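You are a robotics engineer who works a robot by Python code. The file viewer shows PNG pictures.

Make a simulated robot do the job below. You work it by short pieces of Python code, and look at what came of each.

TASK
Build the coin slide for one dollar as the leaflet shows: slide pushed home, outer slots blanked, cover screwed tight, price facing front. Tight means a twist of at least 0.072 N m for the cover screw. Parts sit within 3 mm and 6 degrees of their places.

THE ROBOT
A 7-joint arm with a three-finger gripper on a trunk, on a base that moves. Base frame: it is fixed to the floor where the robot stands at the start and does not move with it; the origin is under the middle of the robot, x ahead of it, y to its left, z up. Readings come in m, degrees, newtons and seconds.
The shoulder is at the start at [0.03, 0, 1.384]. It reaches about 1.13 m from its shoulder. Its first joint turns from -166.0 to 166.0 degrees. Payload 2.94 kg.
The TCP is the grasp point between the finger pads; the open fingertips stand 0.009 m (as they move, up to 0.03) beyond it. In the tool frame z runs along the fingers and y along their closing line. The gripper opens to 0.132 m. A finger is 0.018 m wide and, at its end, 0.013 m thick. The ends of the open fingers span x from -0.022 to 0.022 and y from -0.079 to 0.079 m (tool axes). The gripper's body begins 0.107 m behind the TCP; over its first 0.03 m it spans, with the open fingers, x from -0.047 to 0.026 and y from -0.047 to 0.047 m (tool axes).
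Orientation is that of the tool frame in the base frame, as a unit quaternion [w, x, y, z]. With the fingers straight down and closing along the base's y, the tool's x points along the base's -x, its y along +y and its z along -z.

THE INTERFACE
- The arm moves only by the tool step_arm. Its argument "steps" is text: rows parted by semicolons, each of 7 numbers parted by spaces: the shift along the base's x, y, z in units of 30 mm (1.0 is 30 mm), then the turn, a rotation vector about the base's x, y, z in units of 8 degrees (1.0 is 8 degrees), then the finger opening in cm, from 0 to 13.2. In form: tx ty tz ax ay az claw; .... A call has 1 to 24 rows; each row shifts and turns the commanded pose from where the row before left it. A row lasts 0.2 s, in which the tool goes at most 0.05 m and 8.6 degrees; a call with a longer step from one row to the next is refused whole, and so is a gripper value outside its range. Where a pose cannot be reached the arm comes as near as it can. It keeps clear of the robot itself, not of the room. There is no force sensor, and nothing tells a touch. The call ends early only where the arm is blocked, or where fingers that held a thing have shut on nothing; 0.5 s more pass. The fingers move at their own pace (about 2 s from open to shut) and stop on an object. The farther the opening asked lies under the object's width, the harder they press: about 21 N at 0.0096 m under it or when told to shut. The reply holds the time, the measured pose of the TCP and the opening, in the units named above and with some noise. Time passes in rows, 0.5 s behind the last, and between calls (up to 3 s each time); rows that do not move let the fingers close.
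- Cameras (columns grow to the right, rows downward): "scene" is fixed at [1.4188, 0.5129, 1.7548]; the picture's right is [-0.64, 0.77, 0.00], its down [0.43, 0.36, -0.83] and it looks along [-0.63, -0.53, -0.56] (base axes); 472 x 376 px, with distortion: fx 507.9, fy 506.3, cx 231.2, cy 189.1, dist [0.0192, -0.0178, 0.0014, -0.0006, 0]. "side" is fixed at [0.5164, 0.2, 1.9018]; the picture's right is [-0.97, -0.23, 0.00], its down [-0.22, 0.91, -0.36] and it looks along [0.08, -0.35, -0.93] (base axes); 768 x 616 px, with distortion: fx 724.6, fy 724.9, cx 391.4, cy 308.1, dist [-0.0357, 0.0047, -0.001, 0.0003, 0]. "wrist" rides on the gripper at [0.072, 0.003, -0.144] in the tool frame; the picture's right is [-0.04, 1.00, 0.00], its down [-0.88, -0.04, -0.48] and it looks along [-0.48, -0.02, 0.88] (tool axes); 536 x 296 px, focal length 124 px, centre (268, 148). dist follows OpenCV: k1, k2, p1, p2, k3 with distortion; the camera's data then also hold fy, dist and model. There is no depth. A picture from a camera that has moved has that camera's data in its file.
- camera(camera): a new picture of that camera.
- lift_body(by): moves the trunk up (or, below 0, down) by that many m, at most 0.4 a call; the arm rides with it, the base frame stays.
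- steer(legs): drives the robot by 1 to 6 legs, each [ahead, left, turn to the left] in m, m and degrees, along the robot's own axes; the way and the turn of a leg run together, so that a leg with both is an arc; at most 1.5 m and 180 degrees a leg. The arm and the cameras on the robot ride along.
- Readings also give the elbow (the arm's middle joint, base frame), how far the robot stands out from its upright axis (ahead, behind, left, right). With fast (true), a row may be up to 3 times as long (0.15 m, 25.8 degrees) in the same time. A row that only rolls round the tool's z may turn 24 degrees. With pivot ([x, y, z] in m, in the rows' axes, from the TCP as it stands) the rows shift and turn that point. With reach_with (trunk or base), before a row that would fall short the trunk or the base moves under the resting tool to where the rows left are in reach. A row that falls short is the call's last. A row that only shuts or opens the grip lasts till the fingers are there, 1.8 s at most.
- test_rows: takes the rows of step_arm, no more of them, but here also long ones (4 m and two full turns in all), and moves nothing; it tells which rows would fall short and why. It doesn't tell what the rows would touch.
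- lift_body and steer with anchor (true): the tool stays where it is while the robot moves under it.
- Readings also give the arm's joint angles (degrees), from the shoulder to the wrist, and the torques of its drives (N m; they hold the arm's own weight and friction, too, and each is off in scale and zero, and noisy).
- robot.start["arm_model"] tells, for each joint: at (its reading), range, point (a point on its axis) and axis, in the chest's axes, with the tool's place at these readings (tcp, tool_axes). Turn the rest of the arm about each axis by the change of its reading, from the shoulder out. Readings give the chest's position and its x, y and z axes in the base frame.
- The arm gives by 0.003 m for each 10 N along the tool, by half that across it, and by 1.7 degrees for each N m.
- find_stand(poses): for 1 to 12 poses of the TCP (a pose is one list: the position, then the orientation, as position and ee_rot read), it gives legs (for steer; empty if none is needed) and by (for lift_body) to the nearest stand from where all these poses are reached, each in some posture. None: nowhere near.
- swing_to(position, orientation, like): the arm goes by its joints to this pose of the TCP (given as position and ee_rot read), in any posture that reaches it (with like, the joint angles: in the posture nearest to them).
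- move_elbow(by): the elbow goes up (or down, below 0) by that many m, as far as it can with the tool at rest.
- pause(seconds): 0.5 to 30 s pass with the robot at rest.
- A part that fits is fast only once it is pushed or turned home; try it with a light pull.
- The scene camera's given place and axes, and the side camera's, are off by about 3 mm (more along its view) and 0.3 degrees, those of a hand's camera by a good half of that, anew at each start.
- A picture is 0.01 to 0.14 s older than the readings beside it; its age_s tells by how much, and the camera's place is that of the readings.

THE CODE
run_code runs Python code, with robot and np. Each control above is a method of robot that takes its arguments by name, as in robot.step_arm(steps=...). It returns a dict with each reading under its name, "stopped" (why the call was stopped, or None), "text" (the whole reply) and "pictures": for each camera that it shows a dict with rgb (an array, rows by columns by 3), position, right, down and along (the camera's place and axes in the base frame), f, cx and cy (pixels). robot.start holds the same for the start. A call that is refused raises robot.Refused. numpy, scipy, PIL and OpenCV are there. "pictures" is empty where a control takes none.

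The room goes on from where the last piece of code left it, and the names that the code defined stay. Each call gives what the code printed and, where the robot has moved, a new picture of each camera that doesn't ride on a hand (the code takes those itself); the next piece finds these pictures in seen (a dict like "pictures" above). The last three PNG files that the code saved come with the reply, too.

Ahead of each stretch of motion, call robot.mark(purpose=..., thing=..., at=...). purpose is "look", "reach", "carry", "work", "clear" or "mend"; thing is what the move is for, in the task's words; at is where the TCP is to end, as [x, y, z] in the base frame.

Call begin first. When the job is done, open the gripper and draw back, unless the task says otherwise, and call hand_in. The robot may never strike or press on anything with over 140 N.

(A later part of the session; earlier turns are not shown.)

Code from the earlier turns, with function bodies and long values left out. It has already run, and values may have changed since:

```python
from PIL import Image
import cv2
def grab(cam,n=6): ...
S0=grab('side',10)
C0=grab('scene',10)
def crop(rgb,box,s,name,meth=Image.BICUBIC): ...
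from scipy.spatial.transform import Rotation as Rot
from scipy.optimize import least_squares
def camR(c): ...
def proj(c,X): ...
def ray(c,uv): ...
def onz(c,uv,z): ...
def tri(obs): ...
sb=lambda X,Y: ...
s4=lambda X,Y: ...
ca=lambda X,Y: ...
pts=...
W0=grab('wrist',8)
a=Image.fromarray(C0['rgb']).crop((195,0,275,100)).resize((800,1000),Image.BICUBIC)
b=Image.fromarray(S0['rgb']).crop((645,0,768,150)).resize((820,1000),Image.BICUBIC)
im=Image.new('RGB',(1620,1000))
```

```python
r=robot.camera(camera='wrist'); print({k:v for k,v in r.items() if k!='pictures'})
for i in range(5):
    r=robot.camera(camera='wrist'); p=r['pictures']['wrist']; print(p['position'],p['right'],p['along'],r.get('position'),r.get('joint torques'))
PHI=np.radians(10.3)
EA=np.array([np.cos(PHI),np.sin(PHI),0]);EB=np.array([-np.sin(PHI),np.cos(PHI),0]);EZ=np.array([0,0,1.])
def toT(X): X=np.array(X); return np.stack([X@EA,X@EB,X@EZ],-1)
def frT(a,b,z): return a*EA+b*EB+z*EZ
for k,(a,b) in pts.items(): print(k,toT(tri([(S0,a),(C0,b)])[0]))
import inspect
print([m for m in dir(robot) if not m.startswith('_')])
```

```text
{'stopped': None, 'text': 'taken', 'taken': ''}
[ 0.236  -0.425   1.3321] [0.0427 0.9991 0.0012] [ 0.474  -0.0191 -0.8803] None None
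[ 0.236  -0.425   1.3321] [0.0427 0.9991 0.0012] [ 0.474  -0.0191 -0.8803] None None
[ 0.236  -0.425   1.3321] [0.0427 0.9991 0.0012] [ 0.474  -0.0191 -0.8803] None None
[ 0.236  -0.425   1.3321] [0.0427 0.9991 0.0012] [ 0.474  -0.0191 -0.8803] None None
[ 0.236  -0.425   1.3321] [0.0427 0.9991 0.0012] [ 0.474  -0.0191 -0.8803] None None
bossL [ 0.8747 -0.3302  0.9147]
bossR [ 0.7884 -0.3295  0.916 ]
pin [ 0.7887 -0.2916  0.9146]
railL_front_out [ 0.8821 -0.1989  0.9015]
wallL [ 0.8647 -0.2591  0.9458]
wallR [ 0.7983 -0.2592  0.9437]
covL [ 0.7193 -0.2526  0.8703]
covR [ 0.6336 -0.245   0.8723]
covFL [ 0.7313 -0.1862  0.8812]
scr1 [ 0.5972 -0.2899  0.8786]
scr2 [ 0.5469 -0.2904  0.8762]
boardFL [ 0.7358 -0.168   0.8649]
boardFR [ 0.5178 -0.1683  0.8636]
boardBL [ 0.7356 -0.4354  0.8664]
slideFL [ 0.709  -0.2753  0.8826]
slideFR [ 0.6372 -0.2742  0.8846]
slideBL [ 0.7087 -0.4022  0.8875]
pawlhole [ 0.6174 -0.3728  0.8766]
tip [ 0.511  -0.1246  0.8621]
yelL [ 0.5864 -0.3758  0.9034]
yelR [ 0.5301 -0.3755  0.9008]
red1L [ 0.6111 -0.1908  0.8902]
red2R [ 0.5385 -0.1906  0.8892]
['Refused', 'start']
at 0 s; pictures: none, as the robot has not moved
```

```python
def Rtool(psi,tilt=None):
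    ang=PHI+np.radians(psi)
    x=-np.array([np.cos(ang),np.sin(ang),0]); z=np.array([0,0,-1.]); y=np.cross(z,x)
    R=Rot.from_matrix(np.stack([x,y,z],1))
    return R if tilt is None else Rot.from_rotvec(np.radians(tilt))*R
def q_of(R): q=R.as_quat(); return [q[3],q[0],q[1],q[2]]
def R_of(q): return Rot.from_quat([q[1],q[2],q[3],q[0]])
def pose(a,b,z,psi): return [float(v) for v in list(frT(a,b,z))+q_of(Rtool(psi))]
poses=[pose(0.673,-0.398,0.915,0),pose(0.832,-0.12,0.93,180),pose(0.875,-0.33,0.945,0),pose(0.875,-0.33,1.05,90),pose(0.55,-0.19,0.90,0),pose(0.56,-0.376,0.91,0),pose(0.857,-0.22,0.93,90)]
print(robot.find_stand(poses=poses))
print(toT(tri([(S0,(150+1385/4.5,92/4.5)),(C0,(20+858/7,110+47/7))])[0]))
print(toT(onz(S0,(150+1317/4.5,946/4.5),0.858)), onz(S0,(433,455),0.858),onz(S0,(441,212),0.858), onz(S0,(405,500),0))
crop(S0['rgb'],(268,215,372,380),9,'a.png')
crop(C0['rgb'],(155,205,275,295),13,'b.png')
```

```text
{'stopped': None, 'text': 'legs: [[0.225, 0.0, 0.0]]\nby: 0.0', 'legs': [[0.225, 0.0, 0.0]], 'by': 0.0, 'pictures': {}}
[ 0.491  -0.6082  1.1243]
[ 0.4907 -0.466   0.858 ] [0.498  0.0193 0.858 ] [ 0.5681 -0.367   0.858 ] [ 0.5282 -0.0005  0.    ]
at 0 s; pictures: scene, side, a.png, b.png
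```

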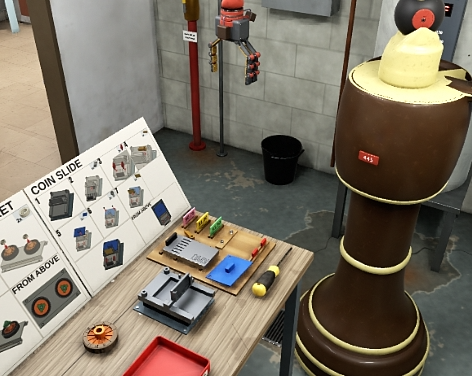

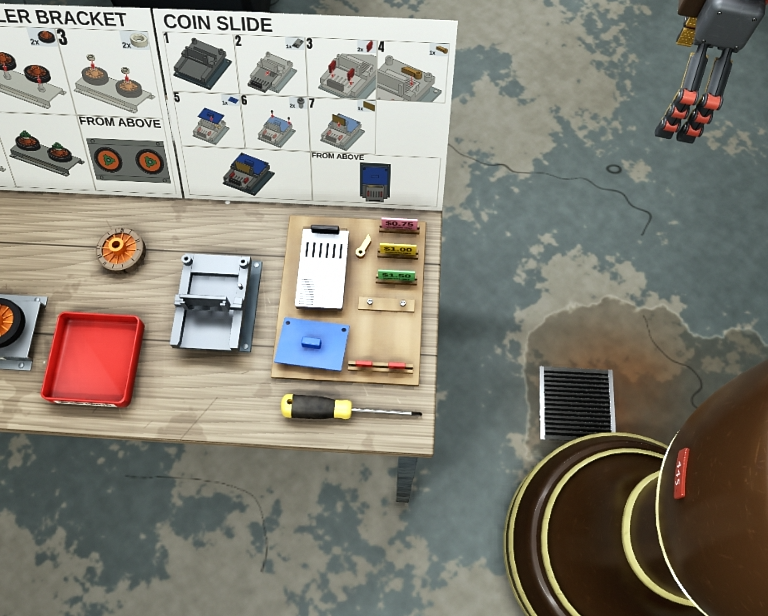

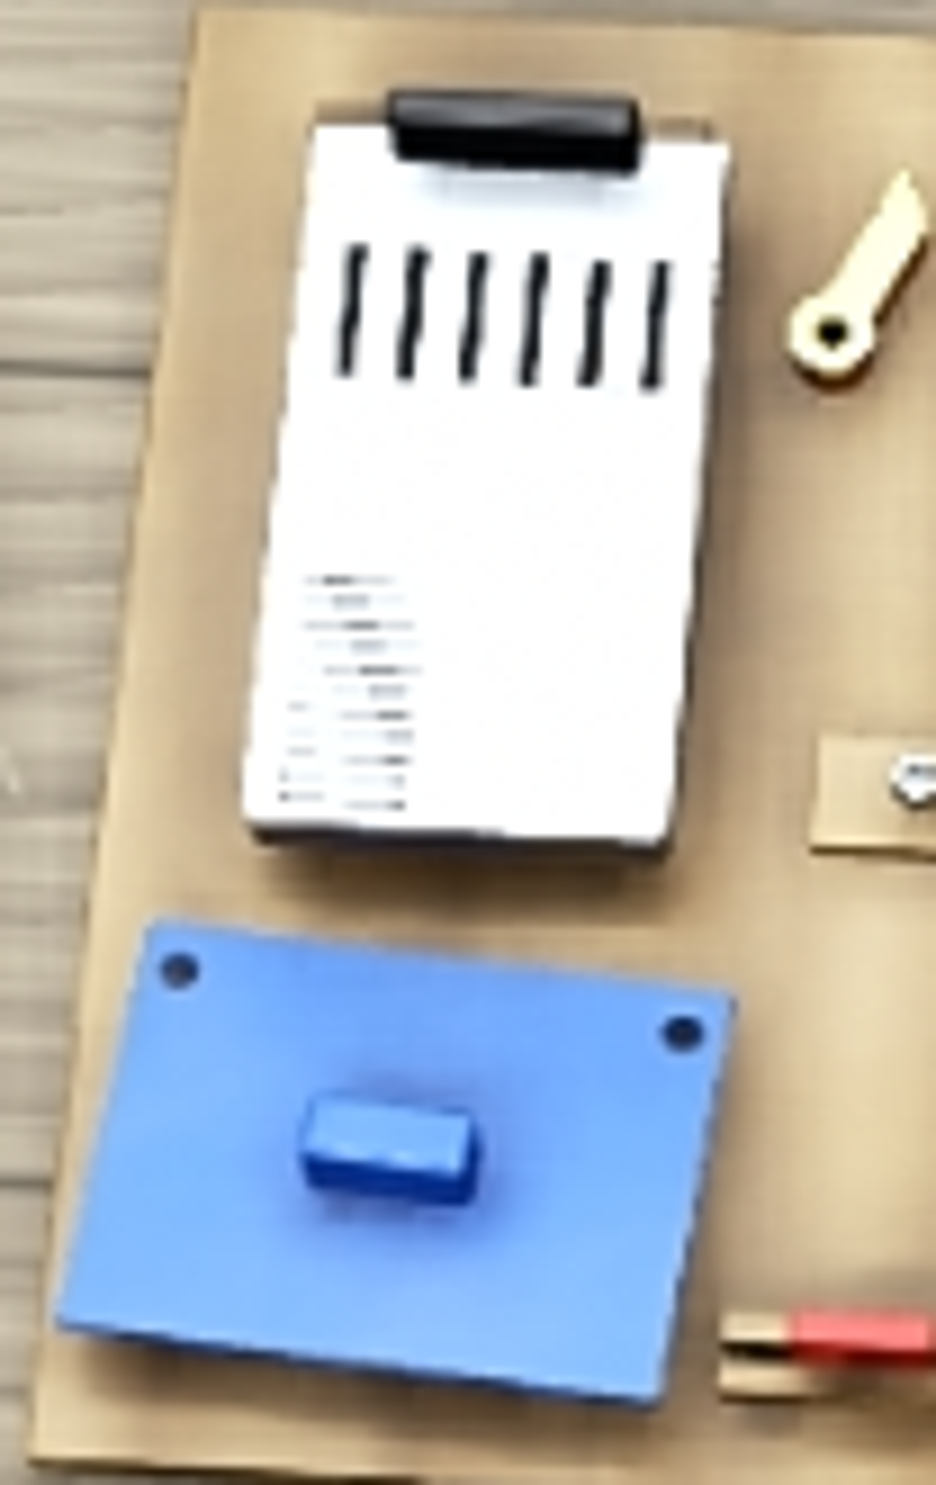

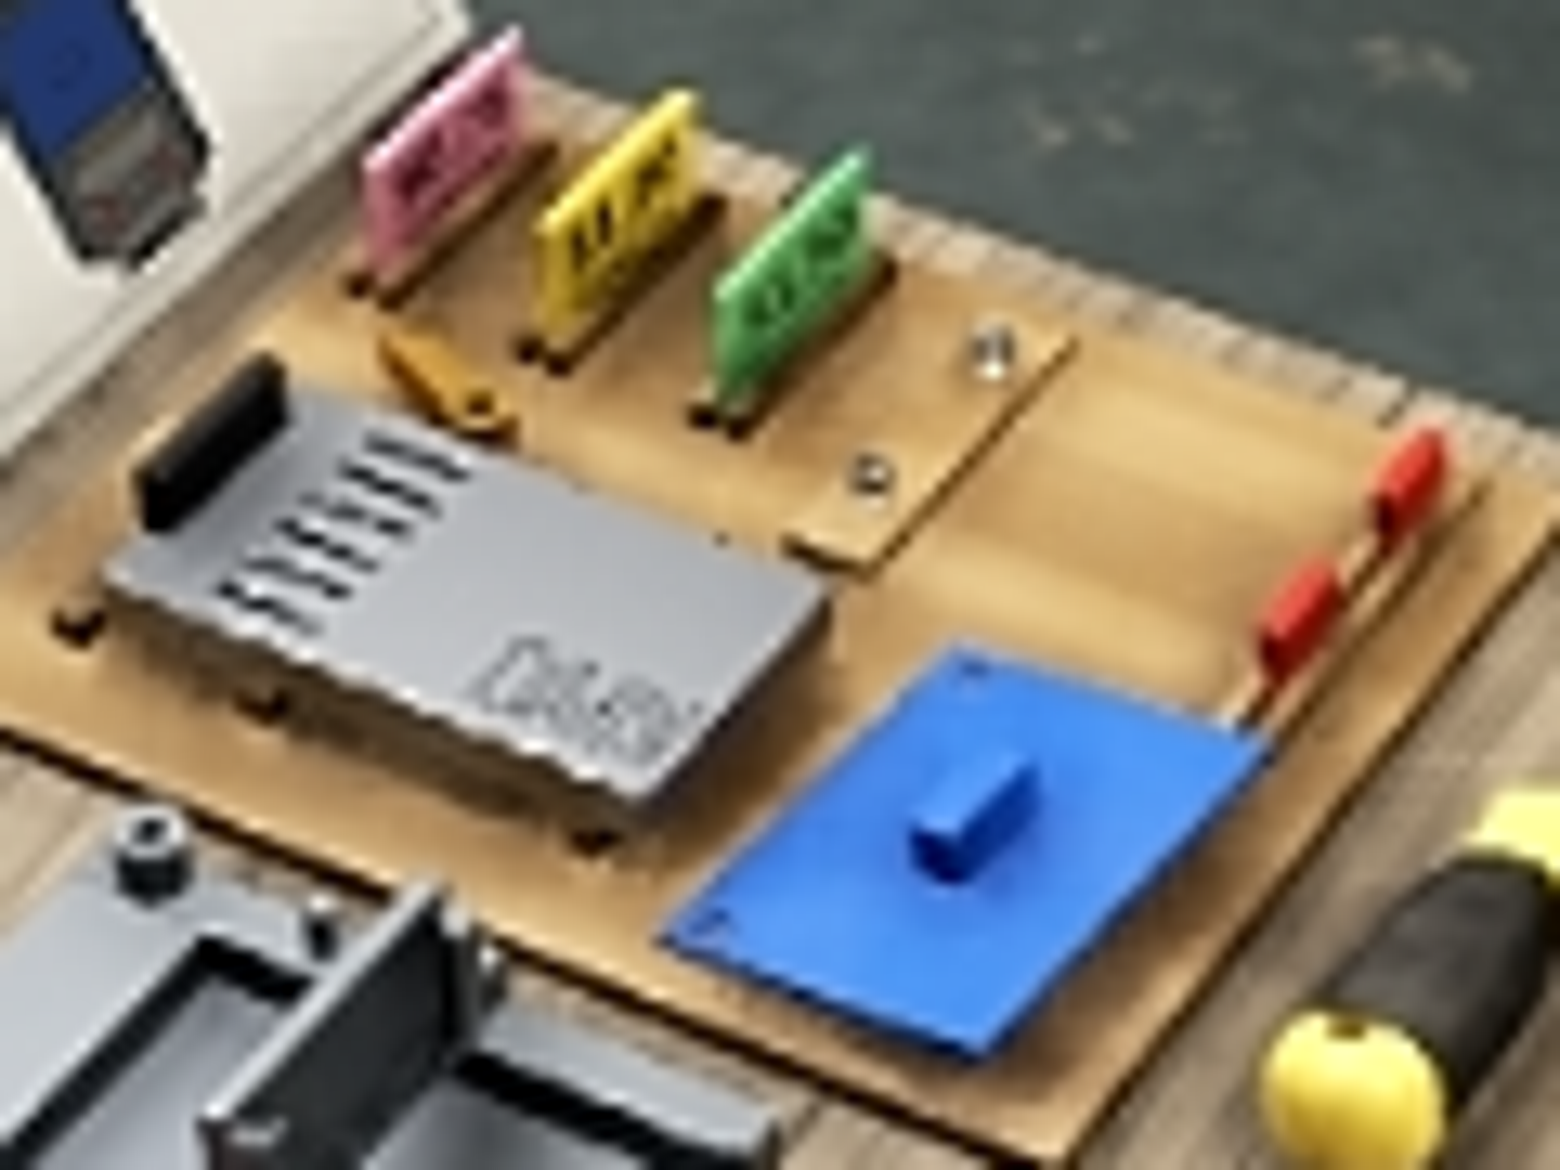

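```python
LOG=[]
def show(r):
    p=toT(r['position']); R=R_of(r['ee_rot']); M=R.as_matrix()
    psi=np.degrees(np.arctan2(-M[1,0],-M[0,0])-PHI)
    print('t',r['t'],'T',p,'psi %.2f'%psi,'zaxis',toT(M[:,2]),'w',r['gripper_width'],'stop',r['stopped'])
    print('   q',np.array(r['joint angles']),'tau',np.array(r['joint torques']))
def mark(purpose,thing,aT): robot.mark(purpose=purpose,thing=thing,at=[float(v) for v in frT(*aT)])
mark('reach','slide',(0.673,-0.398,0.915))
r=robot.steer(legs=[[0.21,-0.11,0]])
print(r['text']); show(r); LAST=r
print(r['pictures'].keys())
```

```text
t: 2.8
position: [0.5159, -0.5413, 1.1846]
ee_rot: [-0.001, 0.0, 1.0, 0.002]
gripper_width: 0.132
joint angles: [57.3, 10.5, 28.7, 101.7, 0.0, 39.1, -57.3]
joint torques: [0.92, -21.5, -18.66, -8.46, 0.37, 0.23, -0.1]
elbow: [0.3527, -0.2912, 1.752]
trunk travel left (down, up): [-0.448, 0.092]
robot x, y, heading: [0.2074, -0.109, -0.2]
stands out: [0.372, 0.294, 0.27, 0.519]
chest position: [0.2133, -0.1146, 1.3821]
chest axes: [[1.0, -0.001, -0.0033], [0.001, 1.0, 0.0031], [0.0033, -0.0031, 1.0]]
t 2.8 T [ 0.4108 -0.6248  1.1846] psi -10.30 zaxis [-0.0013  0.0043 -1.    ] w 0.132 stop None
   q [ 57.3  10.5  28.7 101.7   0.   39.1 -57.3] tau [  0.92 -21.5  -18.66  -8.46   0.37   0.23  -0.1 ]
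dict_keys([])
at 3 s; pictures: scene, side
```

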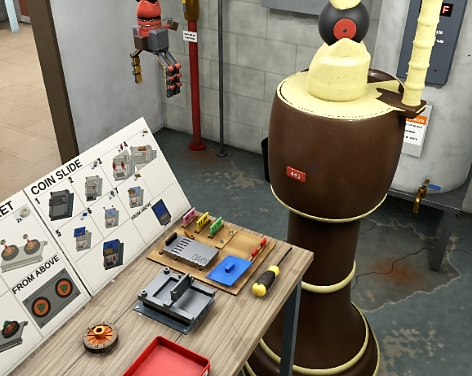

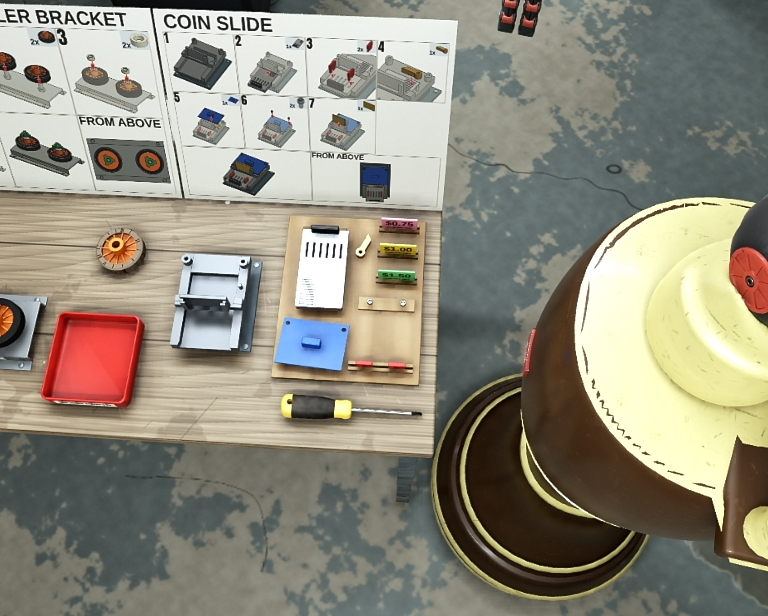

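```python
CMD={'p':np.array(LAST['position']),'R':R_of(LAST['ee_rot']),'g':13.2}
def plan(wps,smooth=True,start=None):
    """wps: (posT, Rot, grip_cm, max m per row[, max deg per row])"""
    st=start or CMD
    p=st['p'].copy();R=st['R'];g=st['g'];rows=[]
    for w in wps:
        q=frT(*w[0]);R2=w[1] if w[1] is not None else R;g2=w[2] if w[2] is not None else g
        vm=w[3]; am=w[4] if len(w)>4 else 8.3
        rv=(R2*R.inv()).as_rotvec()
        n=max(1,int(np.ceil(max(np.linalg.norm(q-p)/vm,np.degrees(np.linalg.norm(rv))/am)-1e-6)))
        for i in range(n): rows.append(np.r_[(q-p)/n,rv/n,g2])
        p,R,g=q,R2,g2
    rows=np.array(rows)
    if smooth and len(rows)>1:
        d=np.vstack([rows[:,:6],np.zeros(6)]); d=0.5*d+0.5*np.vstack([np.zeros(6),rows[:,:6]])
        rows=np.c_[d,np.r_[rows[:,6],rows[-1,6]]]
    return rows
def txt(rows): return '; '.join(' '.join('%.4f'%v for v in np.r_[r[:3]/0.03,np.degrees(r[3:6])/8,r[6]]) for r in rows)
def run(rows,quiet=False,**kw):
    global LAST
    rows=np.array(rows); k=int(np.ceil(len(rows)/24))
    for ch in np.array_split(rows,k):
        r=robot.step_arm(steps=txt(ch),**kw); LAST=r
        for x in ch:
            CMD['p']=CMD['p']+x[:3];CMD['R']=Rot.from_rotvec(x[3:6])*CMD['R'];CMD['g']=x[6]
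        LOG.append(({k:v for k,v in r.items() if k!='pictures'},dict(CMD)))
        if r['stopped']: print(r['text']); break
    if not quiet:
        show(r); print('   meas-cmd mm',1000*toT(np.array(r['position'])-CMD['p']),'deg',toT(np.degrees((R_of(r['ee_rot'])*CMD['R'].inv()).as_rotvec())))
    return r
def go(wps,**kw): return run(plan(wps),**kw)
def grip(g,n=1): return run([np.r_[np.zeros(6),g]]*n)
V={}
def snap(name,n=6):
    V[name]={'wrist':grab('wrist',n),'side':grab('side',n),'scene':grab('scene',n),'r':{k:v for k,v in LAST.items() if k!='pictures'},'cmd':dict(CMD)}
    return V[name]
V['start']={'wrist':W0,'side':S0,'scene':C0,'r':robot.start}
snap('v0')
w1=[((0.50,-0.47,1.14),Rtool(-50),4.5,0.04),((0.60,-0.38,1.02),Rtool(-95),4.5,0.035)]
w2=[((0.673,-0.398,0.965),Rtool(-180),2.8,0.03)]
print(robot.test_rows(steps=txt(plan(w1+w2)))['text'])
```

```text
every row is in reach
at 3 s; pictures: scene, side
```

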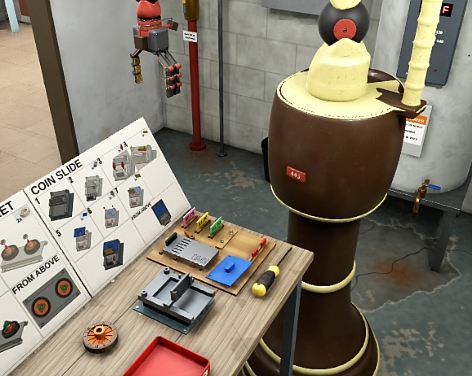

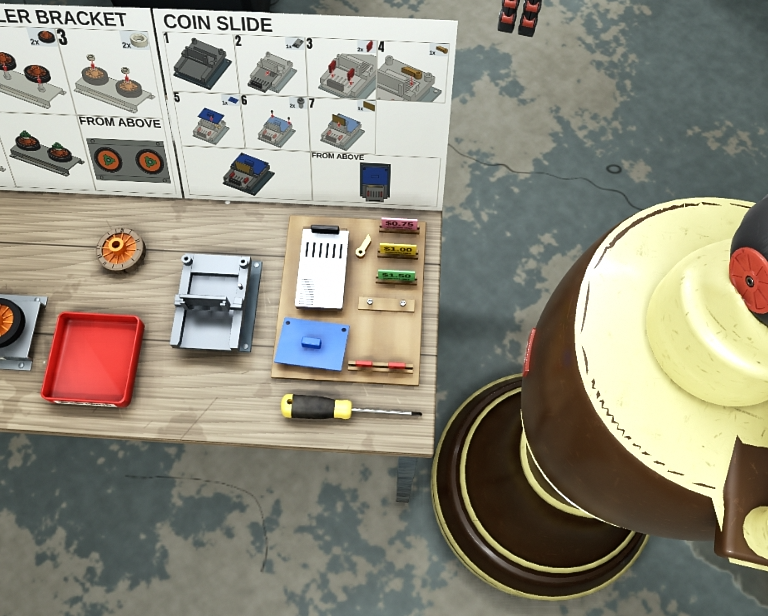

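```python
go(w1); v=snap('v1')
crop(v['wrist']['rgb'],(130,20,410,220),5.5,'a.png')
print(LAST['pictures'].keys())
```

```text
t 6.5 T [ 0.5999 -0.3774  1.0236] psi -95.03 zaxis [-0.004  0.002 -1.   ] w 0.0453 stop None
   q [ 20.2  17.7  41.2 104.    0.2  17.1  64.3] tau [  0.22 -20.84 -16.69  -4.48   0.23  -0.05  -0.01]
   meas-cmd mm [-0.1205  2.5577  3.6   ] deg [ 0.1133  0.2307 -0.0323]
dict_keys([])
at 7 s; pictures: scene, side, a.png
```

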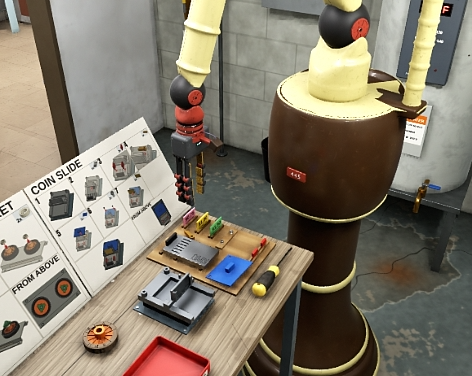

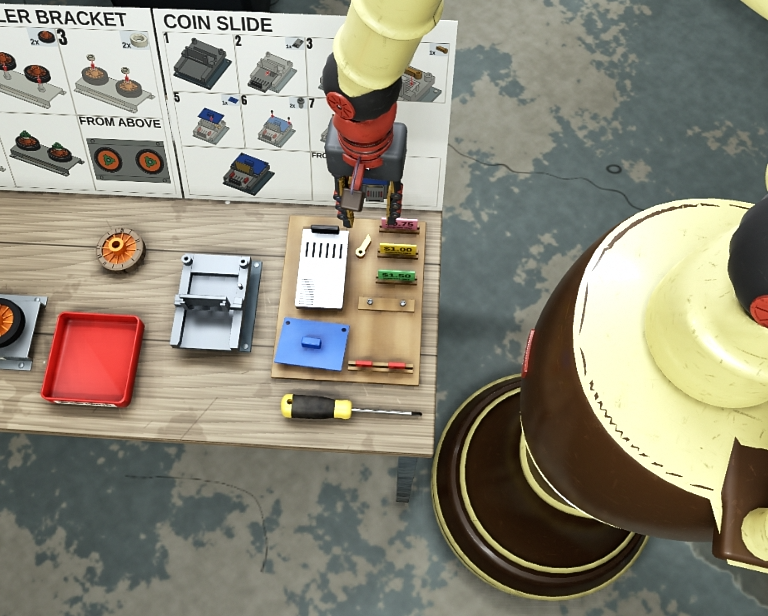

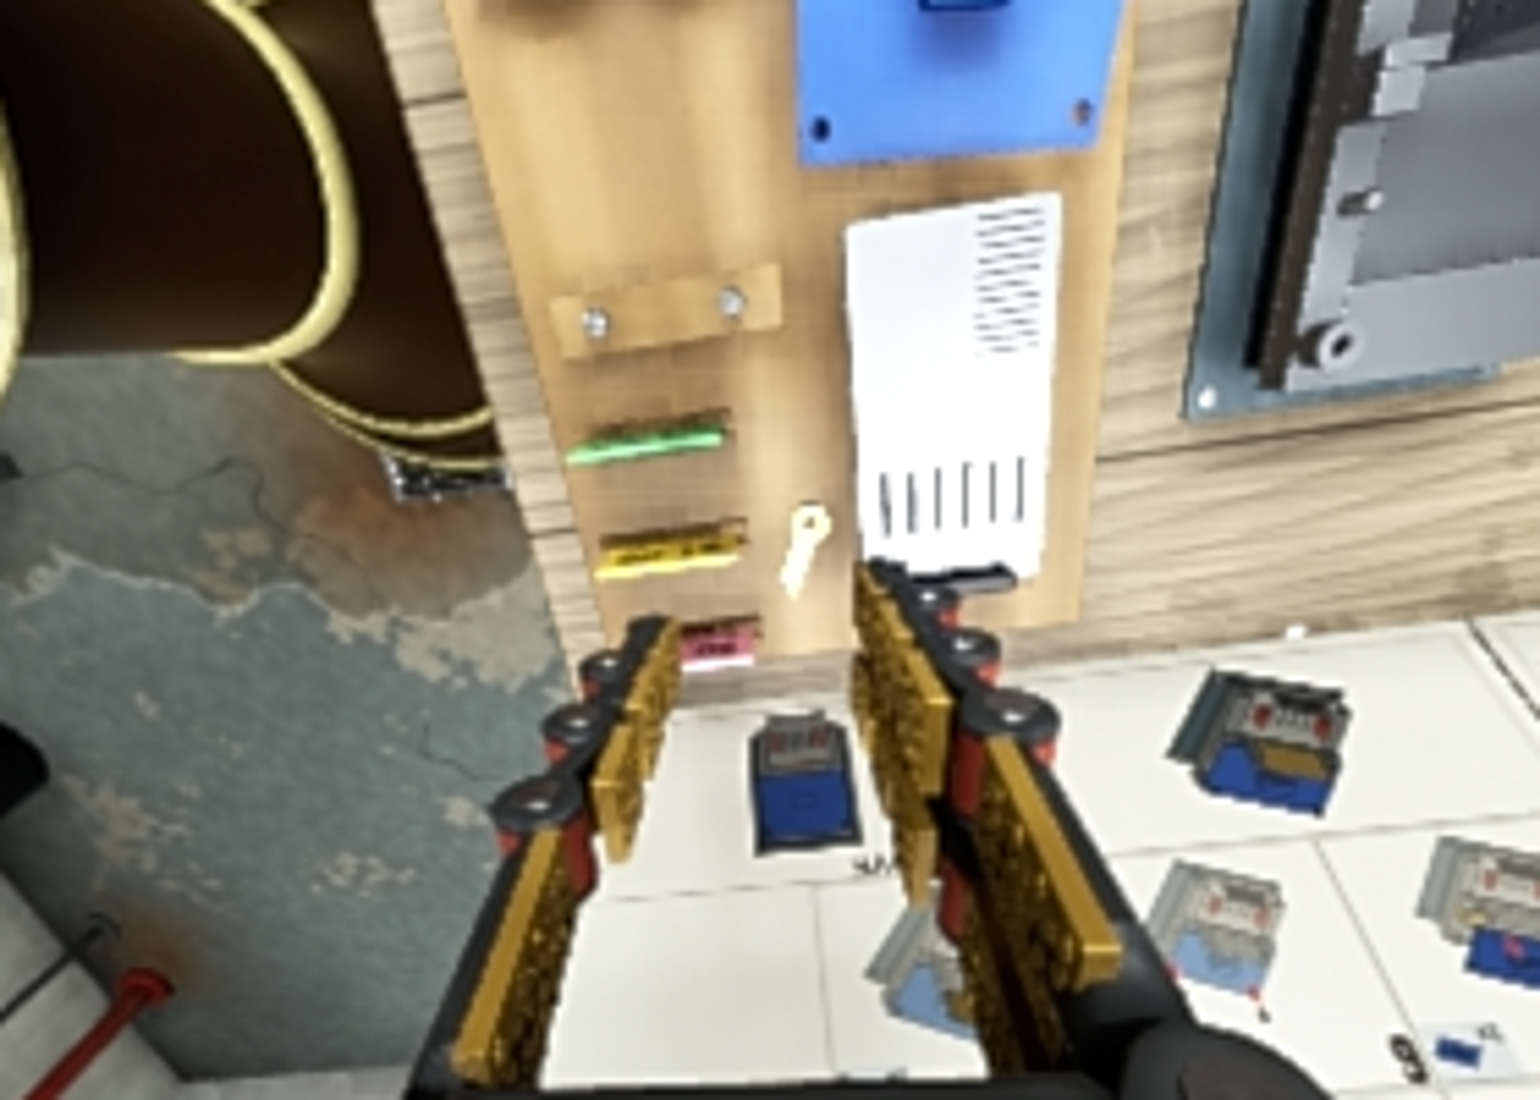

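```python
def sync():
    CMD['p']=np.array(LAST['position'],float); CMD['R']=R_of(LAST['ee_rot'])
print(LAST['chest position'],LAST['chest axes'],LAST['position'],LAST['ee_rot'])
sync()
go(w2); v=snap('v2')
print(LAST['chest position'],LAST['chest axes'],LAST['position'],LAST['ee_rot'])
crop(v['wrist']['rgb'],(60,0,400,220),4.5,'a.png')
for n in V:
    c=V[n]['wrist'];r=V[n]['r'];R=R_of(r['ee_rot'])
    print(n,R.inv().apply(c['position']-np.array(r['position'])),R.inv().apply(c['right']),R.inv().apply(c['along']))
```

```text
[0.214, -0.1106, 1.3823] [[1.0, -0.001, -0.0041], [0.001, 1.0, 0.0004], [0.0041, -0.0004, 1.0]] [0.6577, -0.2641, 1.0236] [-0.002, 0.674, 0.739, -0.001]
t 9.3 T [ 0.672  -0.3983  0.9638] psi -179.86 zaxis [-0.008   0.0007 -1.    ] w 0.0285 stop None
   q [ 18.1  30.7  39.7  90.2  -0.5  19.6 152. ] tau [  1.13 -25.38 -17.53  -4.88   0.36   0.07   0.  ]
   meas-cmd mm [-0.9832 -0.2763 -1.2   ] deg [0.0411 0.4564 0.1407]
[0.2143, -0.1114, 1.3842] [[1.0, -0.0011, -0.0051], [0.0011, 1.0, 0.0004], [0.0051, -0.0004, 1.0]] [0.7324, -0.2717, 0.9638] [0.0, 0.996, 0.091, -0.004]
start [ 0.0707  0.0045 -0.1463] [-0.0427  0.9991  0.0007] [-0.4758 -0.0209  0.8793]
v0 [ 0.0706  0.0057 -0.146 ] [-0.0447  0.999   0.0003] [-0.4742 -0.0215  0.8802]
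v1 [ 0.074   0.0043 -0.1457] [-0.0426  0.9991 -0.0002] [-0.4756 -0.0201  0.8794]
v2 [ 0.0722  0.0016 -0.146 ] [-0.0448  0.9989 -0.0016] [-0.4757 -0.02    0.8793]
at 9 s; pictures: scene, side, a.png
```

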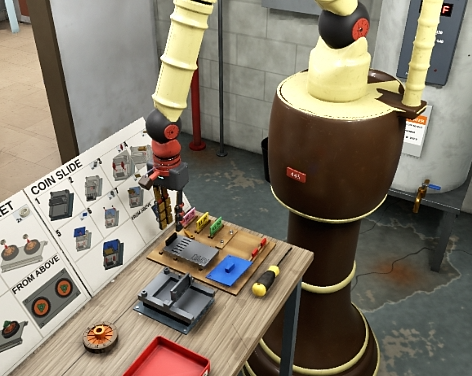

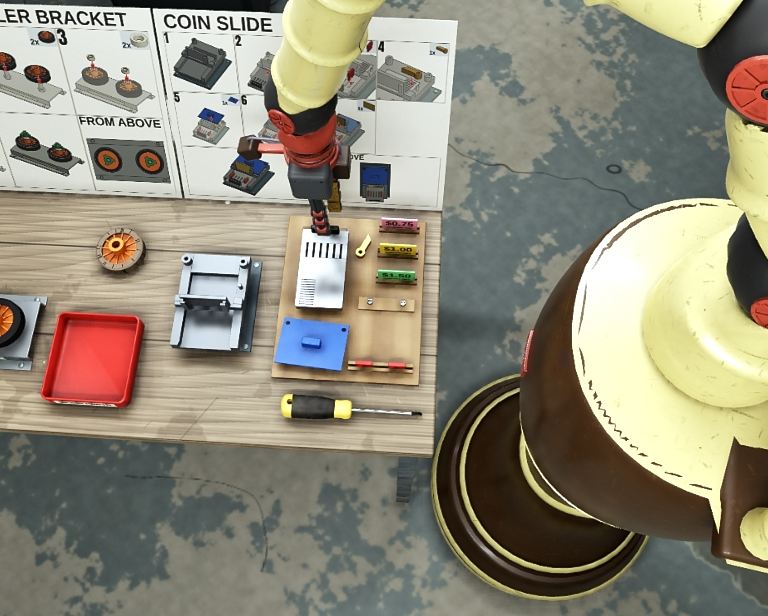

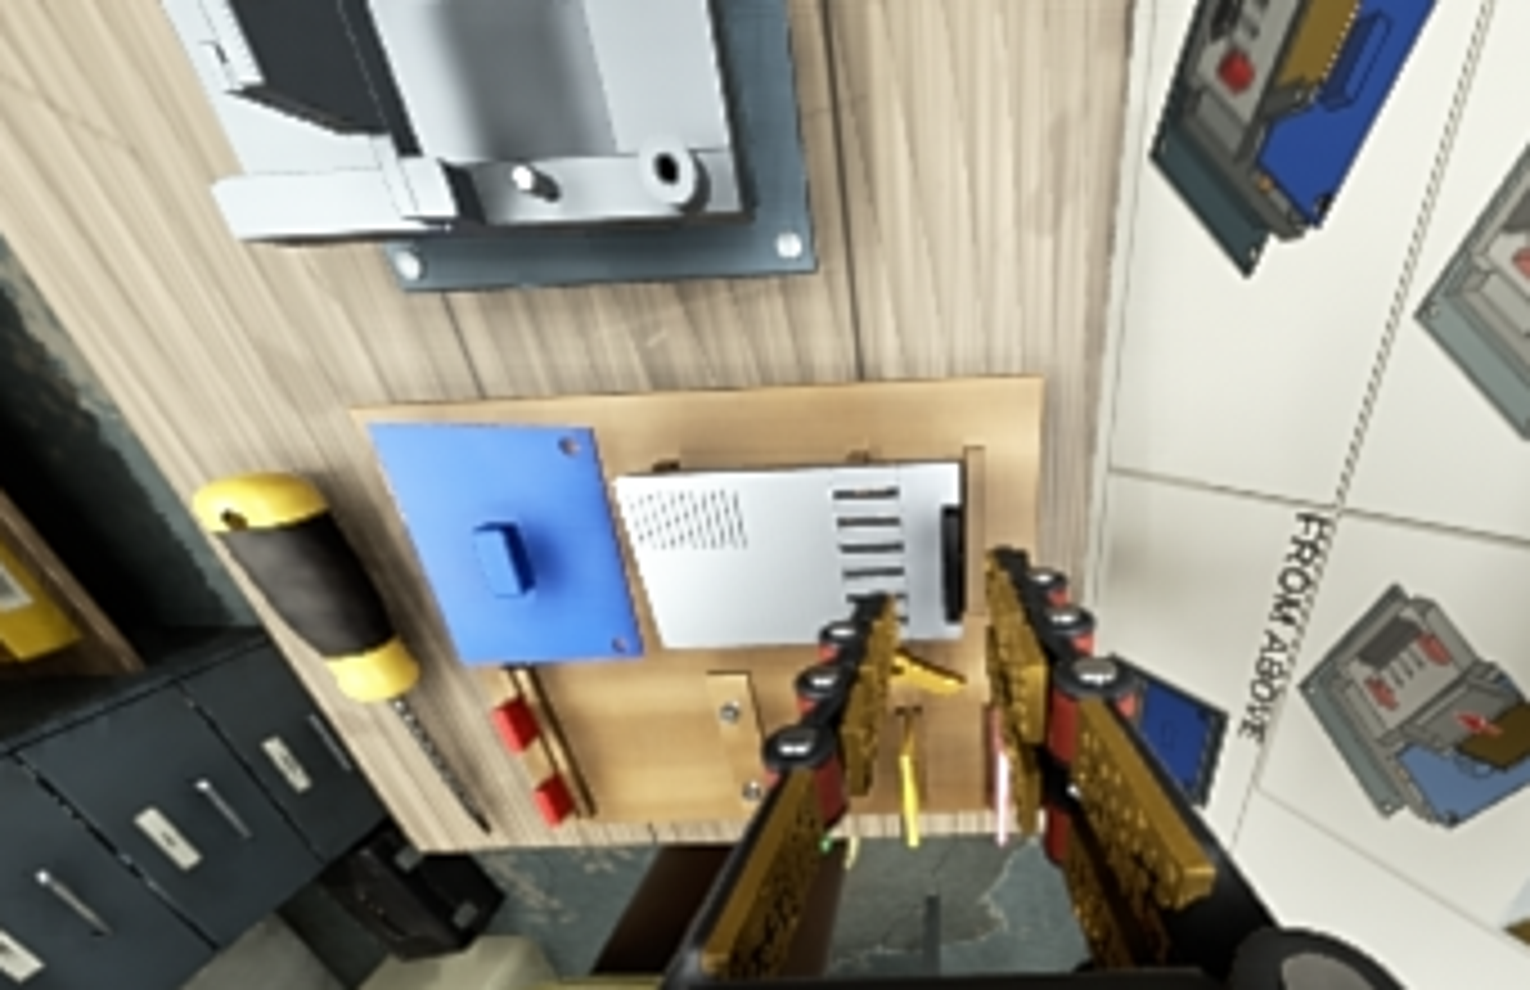

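```python
from scipy import ndimage as ndi
def orth(M): U,_,Vt=np.linalg.svd(M); return U@Vt
RM=orth(np.mean([camR(V[n]['wrist'])@R_of(V[n]['r']['ee_rot']).as_matrix() for n in V],0))  # rows: cam axes in tool frame
TM=np.array([0.072,0.003,-0.144]); print(RM)
def hand(c):
    Rh=camR(c).T@RM; return np.array(c['position'])-Rh@TM,Rh
def gray(c): return cv2.cvtColor(c['rgb'],cv2.COLOR_RGB2GRAY).astype(np.float32)
def rect(c,O,U,W,nu,nw,res,color=False):
    uu,ww=np.meshgrid(np.arange(nu),np.arange(nw)); X=O+res*(uu.reshape(-1,1)*U+ww.reshape(-1,1)*W)
    uv=proj(c,X)-0.5; d=(X-c['position'])@camR(c)[2]; uv[d<0.02]=-100
    h,w=c['rgb'].shape[:2]
    ok=((uv[:,0]>1)&(uv[:,0]<w-2)&(uv[:,1]>1)&(uv[:,1]<h-2)).reshape(nw,nu)
    return cv2.remap(c['rgb'] if color else gray(c),uv[:,0].reshape(nw,nu).astype(np.float32),uv[:,1].reshape(nw,nu).astype(np.float32),cv2.INTER_CUBIC),ok
lw=frT(0,-0.6082+0.466,1.1243-0.858); lw/=np.linalg.norm(lw)
PL={'table':(frT(0.49,-0.47,0.858),EA,EB,600,400),'leaf':(frT(0.48,-0.466,0.858),EA,lw,600,310),'board':(frT(0.50,-0.45,0.865),EA,EB,260,300)}
ims=[]
for pn in ['table','leaf']:
    O,U,W,nu,nw=PL[pn]
    ims.append(np.hstack([rect(c,O,U,W,nu,nw,0.001,True)[0] for c in [S0,C0,V['v1']['wrist'],V['v2']['wrist']]]))
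Image.fromarray(np.vstack(ims)).save('a.png')
for n in V: print(n,1000*(hand(V[n]['wrist'])[0]-V[n]['r']['position']))
```

```text
[[-0.0437  0.999  -0.0002]
 [-0.8787 -0.0385 -0.4758]
 [-0.4753 -0.0206  0.8796]]
start [1.3849 1.4331 2.288 ]
v0 [1.2227 2.5363 1.9539]
v1 [1.1897 2.0593 1.7224]
v2 [-0.0379  1.275   2.0101]
at 9 s; pictures: none, as the robot has not moved
```

```python
def match(c0,c1,pn,half=14,srch=14,step=14,minc=0.8):
    O,U,W,nu,nw=PL[pn]
    A,oa=rect(c0,O,U,W,nu,nw,0.001);B,ob=rect(c1,O,U,W,nu,nw,0.001)
    A=cv2.GaussianBlur(A,(0,0),1.5);B=cv2.GaussianBlur(B,(0,0),1.2)
    ev=cv2.cornerMinEigenVal(A,2*half-3); out={}
    for y in range(half+srch,nw-half-srch,step):
        for x in range(half+srch,nu-half-srch,step):
            if ev[y,x]<8: continue
            if not(oa[y-half:y+half+1,x-half:x+half+1].all() and ob[y-half-6:y+half+7,x-half-6:x+half+7].all()): continue
            m=cv2.matchTemplate(B[y-half-srch:y+half+srch+1,x-half-srch:x+half+srch+1],A[y-half:y+half+1,x-half:x+half+1],cv2.TM_CCOEFF_NORMED)
            j,i=np.unravel_index(m.argmax(),m.shape)
            if m[j,i]<minc or min(i,j)==0 or max(i,j)==2*srch: continue
            s=m[j-1:j+2,i-1:i+2];g=np.array([s[1,2]-s[1,0],s[2,1]-s[0,1]])/2
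            H=np.array([[s[1,2]+s[1,0]-2*s[1,1],(s[2,2]+s[0,0]-s[0,2]-s[2,0])/4],[0,s[2,1]+s[0,1]-2*s[1,1]]]);H[1,0]=H[0,1]
            d=-np.linalg.solve(H,g)
            if abs(d).max()>1: continue
            dx,dy=i-srch+d[0],j-srch+d[1]
            out[(pn,x,y)]=(proj(c0,O+0.001*(x*U+y*W))[0],proj(c1,O+0.001*((x+dx)*U+(y+dy)*W))[0],m[j,i],dx,dy)
    return out
CAMS={'side':S0,'scene':C0,'v0':V['v0']['wrist'],'v1':V['v1']['wrist'],'v2':V['v2']['wrist']}
TR={}
def addleaf(n):
    m=match(S0,CAMS[n],'leaf',minc=0.93)
    print(n,len(m),np.median([v[3:] for v in m.values()],0) if m else None,np.std([v[3:] for v in m.values()],0) if m else None)
    for k,v in m.items(): TR.setdefault(k,{'side':v[0]})[n]=v[1]
for n in ['scene','v0','v1','v2']: addleaf(n)
Image.fromarray(np.vstack(ims)).resize((1600,473)).save('a.png')
crop(V['v1']['wrist']['rgb'],(210,0,470,150),6,'b.png')
crop(V['v0']['wrist']['rgb'],(200,100,400,230),7,'c.png')
```

```text
scene 458 [-5.0316 -4.8805] [1.9403 0.623 ]
v0 12 [11.9565 -4.4544] [3.7657 3.6097]
v1 201 [9.3236 5.0952] [2.2333 1.3296]
v2 88 [0.2932 5.3297] [1.5999 0.8666]
at 9 s; pictures: a.png, b.png, c.png
```

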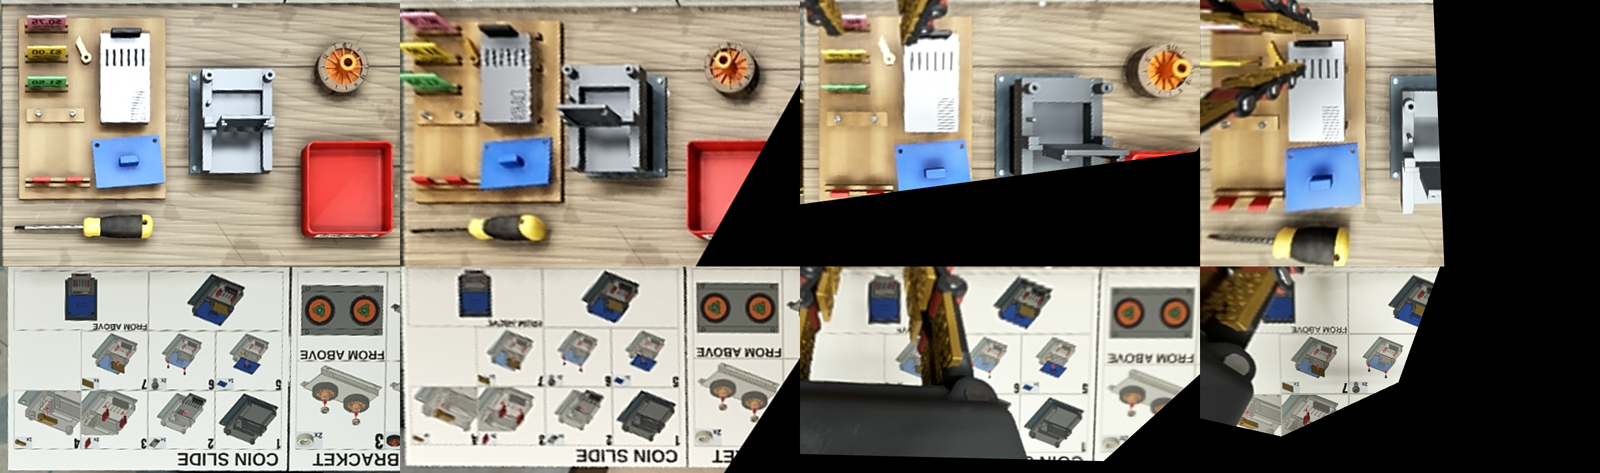

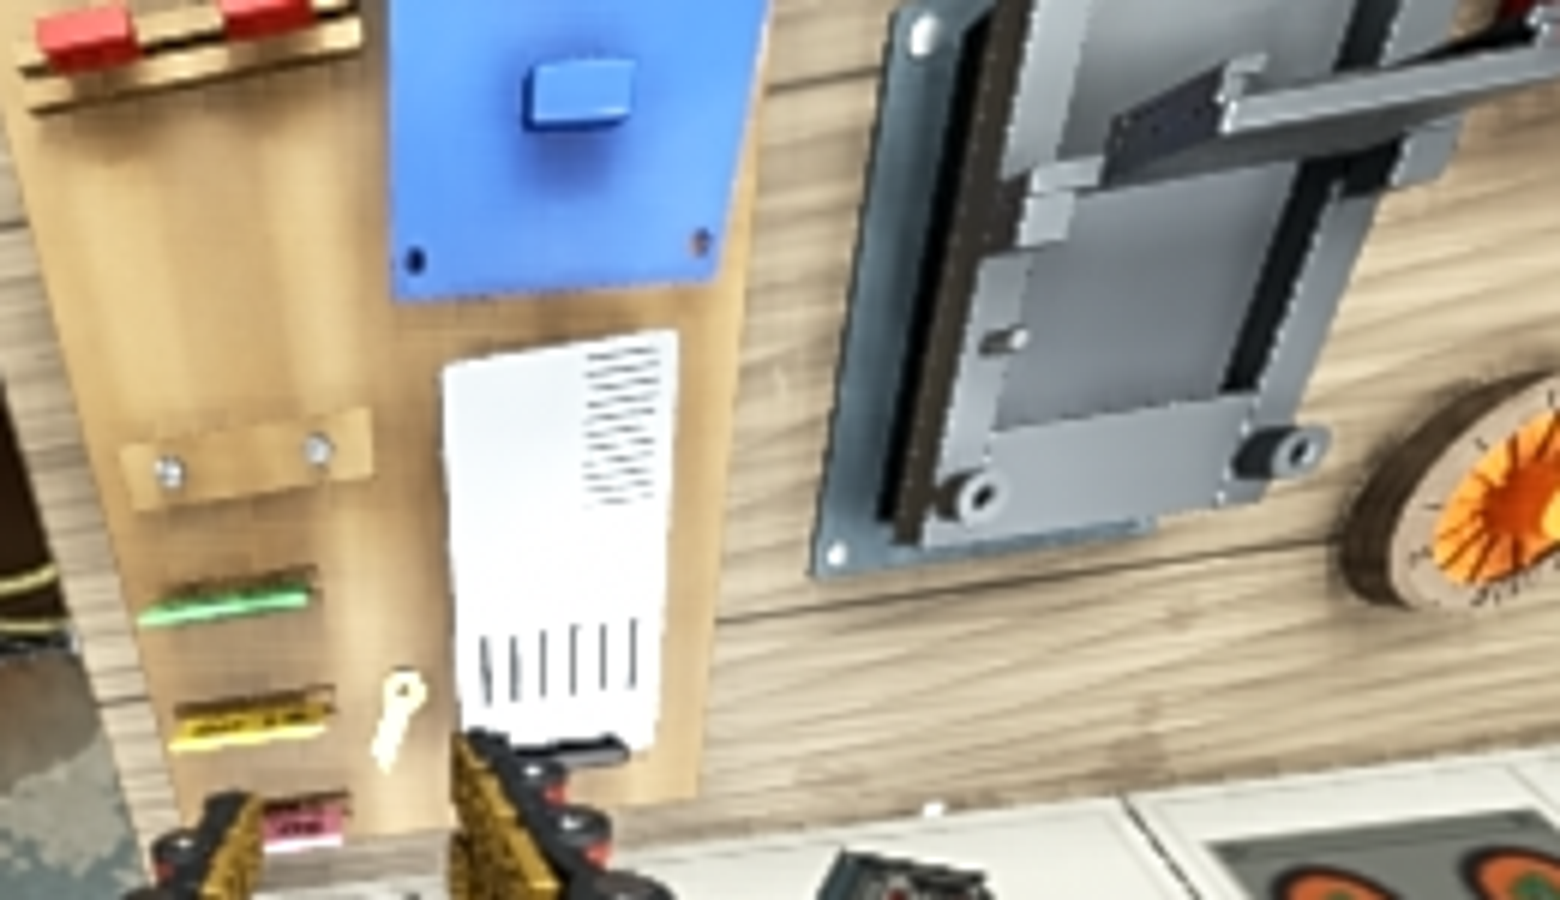

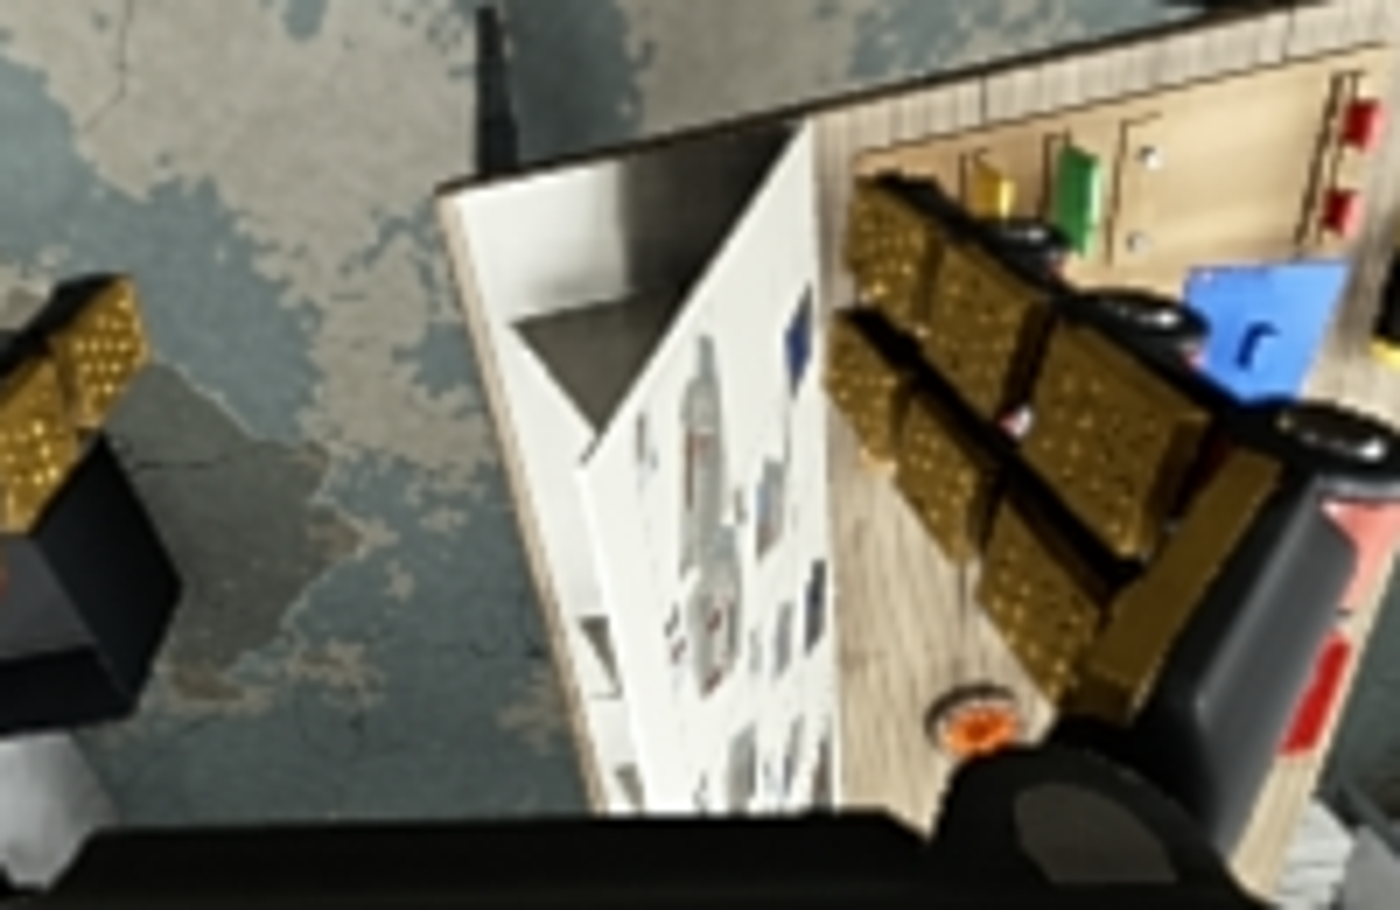

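```python
def blob(c,uv,r,sign=-1,ch=None):
    g=(gray(c) if ch is None else c['rgb'][...,ch].astype(float))*sign; uv=np.array(uv,float)
    for it in range(4):
        s=np.arange(-r,r+.01,0.2);dx,dy=np.meshgrid(s,s);m=dx**2+dy**2<=r*r
        val=ndi.map_coordinates(g,[uv[1]-.5+dy[m],uv[0]-.5+dx[m]],order=3)
        w=np.clip(val-(0.45*val.max()+0.55*np.percentile(val,15)),0,None)
        uv=uv+np.array([w@dx[m],w@dy[m]])/w.sum()
    return uv
OB={k:{'side':np.array(a),'scene':np.array(b)} for k,(a,b) in pts.items() if k not in('yelL','yelR','red1L','red2R','wallL','wallR','tip')}
def add(n,org,s,d):
    for k,uv in d.items(): OB.setdefault(k,{})[n]=np.array(org)+np.array(uv)/s
add('v1',(210,0),6,dict(bossL=(1299,452),bossR=(981,496),pin=(1018,338),covL=(702,242),covR=(414,260),scr1=(317,449),scr2=(168,471),pawlhole=(404,689),boltBR=(836,554),boltFR=(921,37),slideFL=(678,329),slideFR=(442,367),boardBL=(696,797),speck=(933,808)))
add('v2',(60,0),4.5,dict(bossR=(667,168),pin=(523,176),covL=(568,445),covR=(619,644),scr1=(730,712),scr2=(752,791),boltBR=(789,244),boltFR=(408,266),slideFL=(614,478),slideFR=(667,647),boardBL=(1043,377),boardFL=(350,409),covFL=(368,423),slideBL=(960,462),slideBR=(961,637)))
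add('side',(160,240),11,dict(boltBR=(1060,273),boltFR=(943,1167)));add('side',(150,0),4.5,dict(speck=(348,911)))
add('side',(268,215),9,dict(slideBR=(729,143),slideBL=(315,125),slideFL=(243,821),slideFR=(669,838)))
add('v0',(200,100),7,dict(scr1=(1137,243),scr2=(1149,156),boardFR=(1385,44)))
for k in ['bossL','bossR','pawlhole']:
    for n in OB[k]:
        u=blob(CAMS[n],OB[k][n],{'side':2.6,'scene':1.7,'v1':3.0,'v2':4.5}[n]*(0.85 if k=='pawlhole' else 1)); print(k,n,u-OB[k][n])
        if np.linalg.norm(u-OB[k][n])<0.6: OB[k][n]=u
def corr(c,d):
    R=camR(c); c=dict(c); c['position']=np.array(c['position'])+R.T@d[:3]*0.001
    R2=Rot.from_rotvec(np.radians(d[3:6])).as_matrix()@R; c['right'],c['down'],c['along']=R2; return c
CAL={'side':np.zeros(6),'scene':np.zeros(6),'wrist':np.zeros(6)}
def ba(sp=0.3,sr=0.05,verbose=True):
    global CC,PT,LEAFP
    wn=[n for n in CAMS if n not in('side','scene')]; pk=[k for k in OB if len(OB[k])>1]
    x0=np.r_[CAL['side'],CAL['scene'],CAL['wrist'],np.zeros(3),np.zeros(6*len(wn)),np.concatenate([tri([(CAMS[n],u) for n,u in OB[k].items()])[0] for k in pk])*1000]
    lk=list(TR); Rs=camR(S0); dirs=np.array([Rs@ray(S0,TR[k]['side'])[1] for k in lk])
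    LI={n:[i for i,k in enumerate(lk) if n in TR[k]] for n in CAMS if n!='side'};LU={n:np.array([TR[lk[i]][n] for i in LI[n]]) for n in LI}
    PI={n:[i for i,k in enumerate(pk) if n in OB[k]] for n in CAMS};PU={n:np.array([OB[pk[i]][n] for i in PI[n]]) for n in CAMS}
    n0=np.cross(EA,lw);O0=frT(0.75,-0.52,0.96)
    def unpack(x):
        cc={'side':corr(S0,x[:6]),'scene':corr(C0,x[6:12])}
        for i,n in enumerate(wn): cc[n]=corr(CAMS[n],x[12:18]+x[21+6*i:27+6*i])
        nn=n0+0.01*x[18]*EA+0.01*x[19]*lw
        return cc,x[21+6*len(wn):].reshape(-1,3)/1000,(O0+0.001*x[20]*n0,nn/np.linalg.norm(nn))
    def res(x,parts=False):
        cc,X,(O,nn)=unpack(x);o=cc['side']['position'];d=dirs@camR(cc['side']);L=o+d*((O-o)@nn/(d@nn))[:,None];out={}
        for n in cc:
            if PI[n]: out['p'+n]=(proj(cc[n],X[PI[n]])-PU[n]).ravel()/0.25
            if n!='side' and LI[n]: out['l'+n]=(proj(cc[n],L[LI[n]])-LU[n]).ravel()/0.35
        if parts: return out
        rr=np.concatenate(list(out.values())); rr=np.sign(rr)*np.sqrt(4*np.log1p(rr**2/4))
        return np.r_[rr,x[:12]/np.tile([3,3,5,.3,.3,.3],2),x[12:18]/[1.8,1.8,2.5,.18,.18,.18],x[21:21+6*len(wn)]/np.tile([sp]*3+[sr]*3,len(wn))]
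    s=least_squares(res,x0,max_nfev=25); x=s.x
    CAL['side'],CAL['scene'],CAL['wrist']=x[:6],x[6:12],x[12:18]
    CC,X,LEAFP=unpack(x);PT=dict(zip(pk,X))
    if verbose:
        sd=np.sqrt(np.diag(np.linalg.inv(s.jac.T@s.jac)))
        for k in CAL: print(k,CAL[k].round(2))
        print('wrist sd',sd[12:18].round(2))
        for i,n in enumerate(wn): print(n,x[21+6*i:27+6*i].round(2))
        print({k:round(float(np.median(abs(v))*1.48*(0.25 if k[0]=='p' else .35)),2) for k,v in res(x,True).items()})
    return s
for k in TR: TR[k].pop('v0',None)
s=ba()
for k in PT: print(k,toT(PT[k]))
```

```text
bossL side [0.1532 0.05  ]
bossL scene [ 0.2251 -0.5959]
bossL v1 [-0.1374  0.0564]
bossR side [0.072  0.1193]
bossR scene [ 0.0516 -0.0899]
bossR v1 [0.344  0.1563]
bossR v2 [0.0664 0.2311]
pawlhole side [0.2809 0.2483]
pawlhole scene [ 0.1672 -0.049 ]
pawlhole v1 [-0.0303  0.2987]
side [-0.1  -1.24 -2.3  -0.01  0.13  0.13]
scene [-0.41 -0.71 -2.22 -0.19  0.25  0.09]
wrist [-1.93 -0.95  0.74 -0.02  0.04  0.03]
wrist sd [0.41 1.02 1.62 0.06 0.06 0.1 ]
v0 [ 0.06 -0.06 -0.09 -0.02 -0.03  0.01]
v1 [-0.01 -0.09  0.52  0.02  0.03 -0.03]
v2 [-0.1   0.12 -0.42 -0.    0.    0.02]
{'pside': 0.18, 'pscene': 0.07, 'lscene': 0.08, 'pv0': 0.13, 'pv1': 0.13, 'lv1': 0.16, 'pv2': 0.15, 'lv2': 0.23}
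bossL [ 0.8775 -0.331   0.9205]
bossR [ 0.7912 -0.3309  0.9215]
pin [ 0.7915 -0.2928  0.9203]
railL_front_out [ 0.8844 -0.2002  0.9069]
covL [ 0.7222 -0.2538  0.8767]
covR [ 0.6364 -0.247   0.8781]
covFL [ 0.7337 -0.1885  0.8856]
scr1 [ 0.6001 -0.2922  0.8834]
scr2 [ 0.55   -0.2924  0.8826]
boardFL [ 0.7381 -0.17    0.8703]
boardFR [ 0.5206 -0.1711  0.8682]
boardBL [ 0.7384 -0.4375  0.8715]
slideFL [ 0.7116 -0.2757  0.8904]
slideFR [ 0.6405 -0.2762  0.8912]
slideBL [ 0.712  -0.4048  0.8921]
pawlhole [ 0.6202 -0.3745  0.8823]
boltBR [ 0.7823 -0.3489  0.8699]
boltFR [ 0.7817 -0.2153  0.8703]
speck [ 0.8454 -0.4606  0.8626]
slideBR [ 0.6402 -0.4046  0.8922]
at 9 s; pictures: none, as the robot has not moved
```

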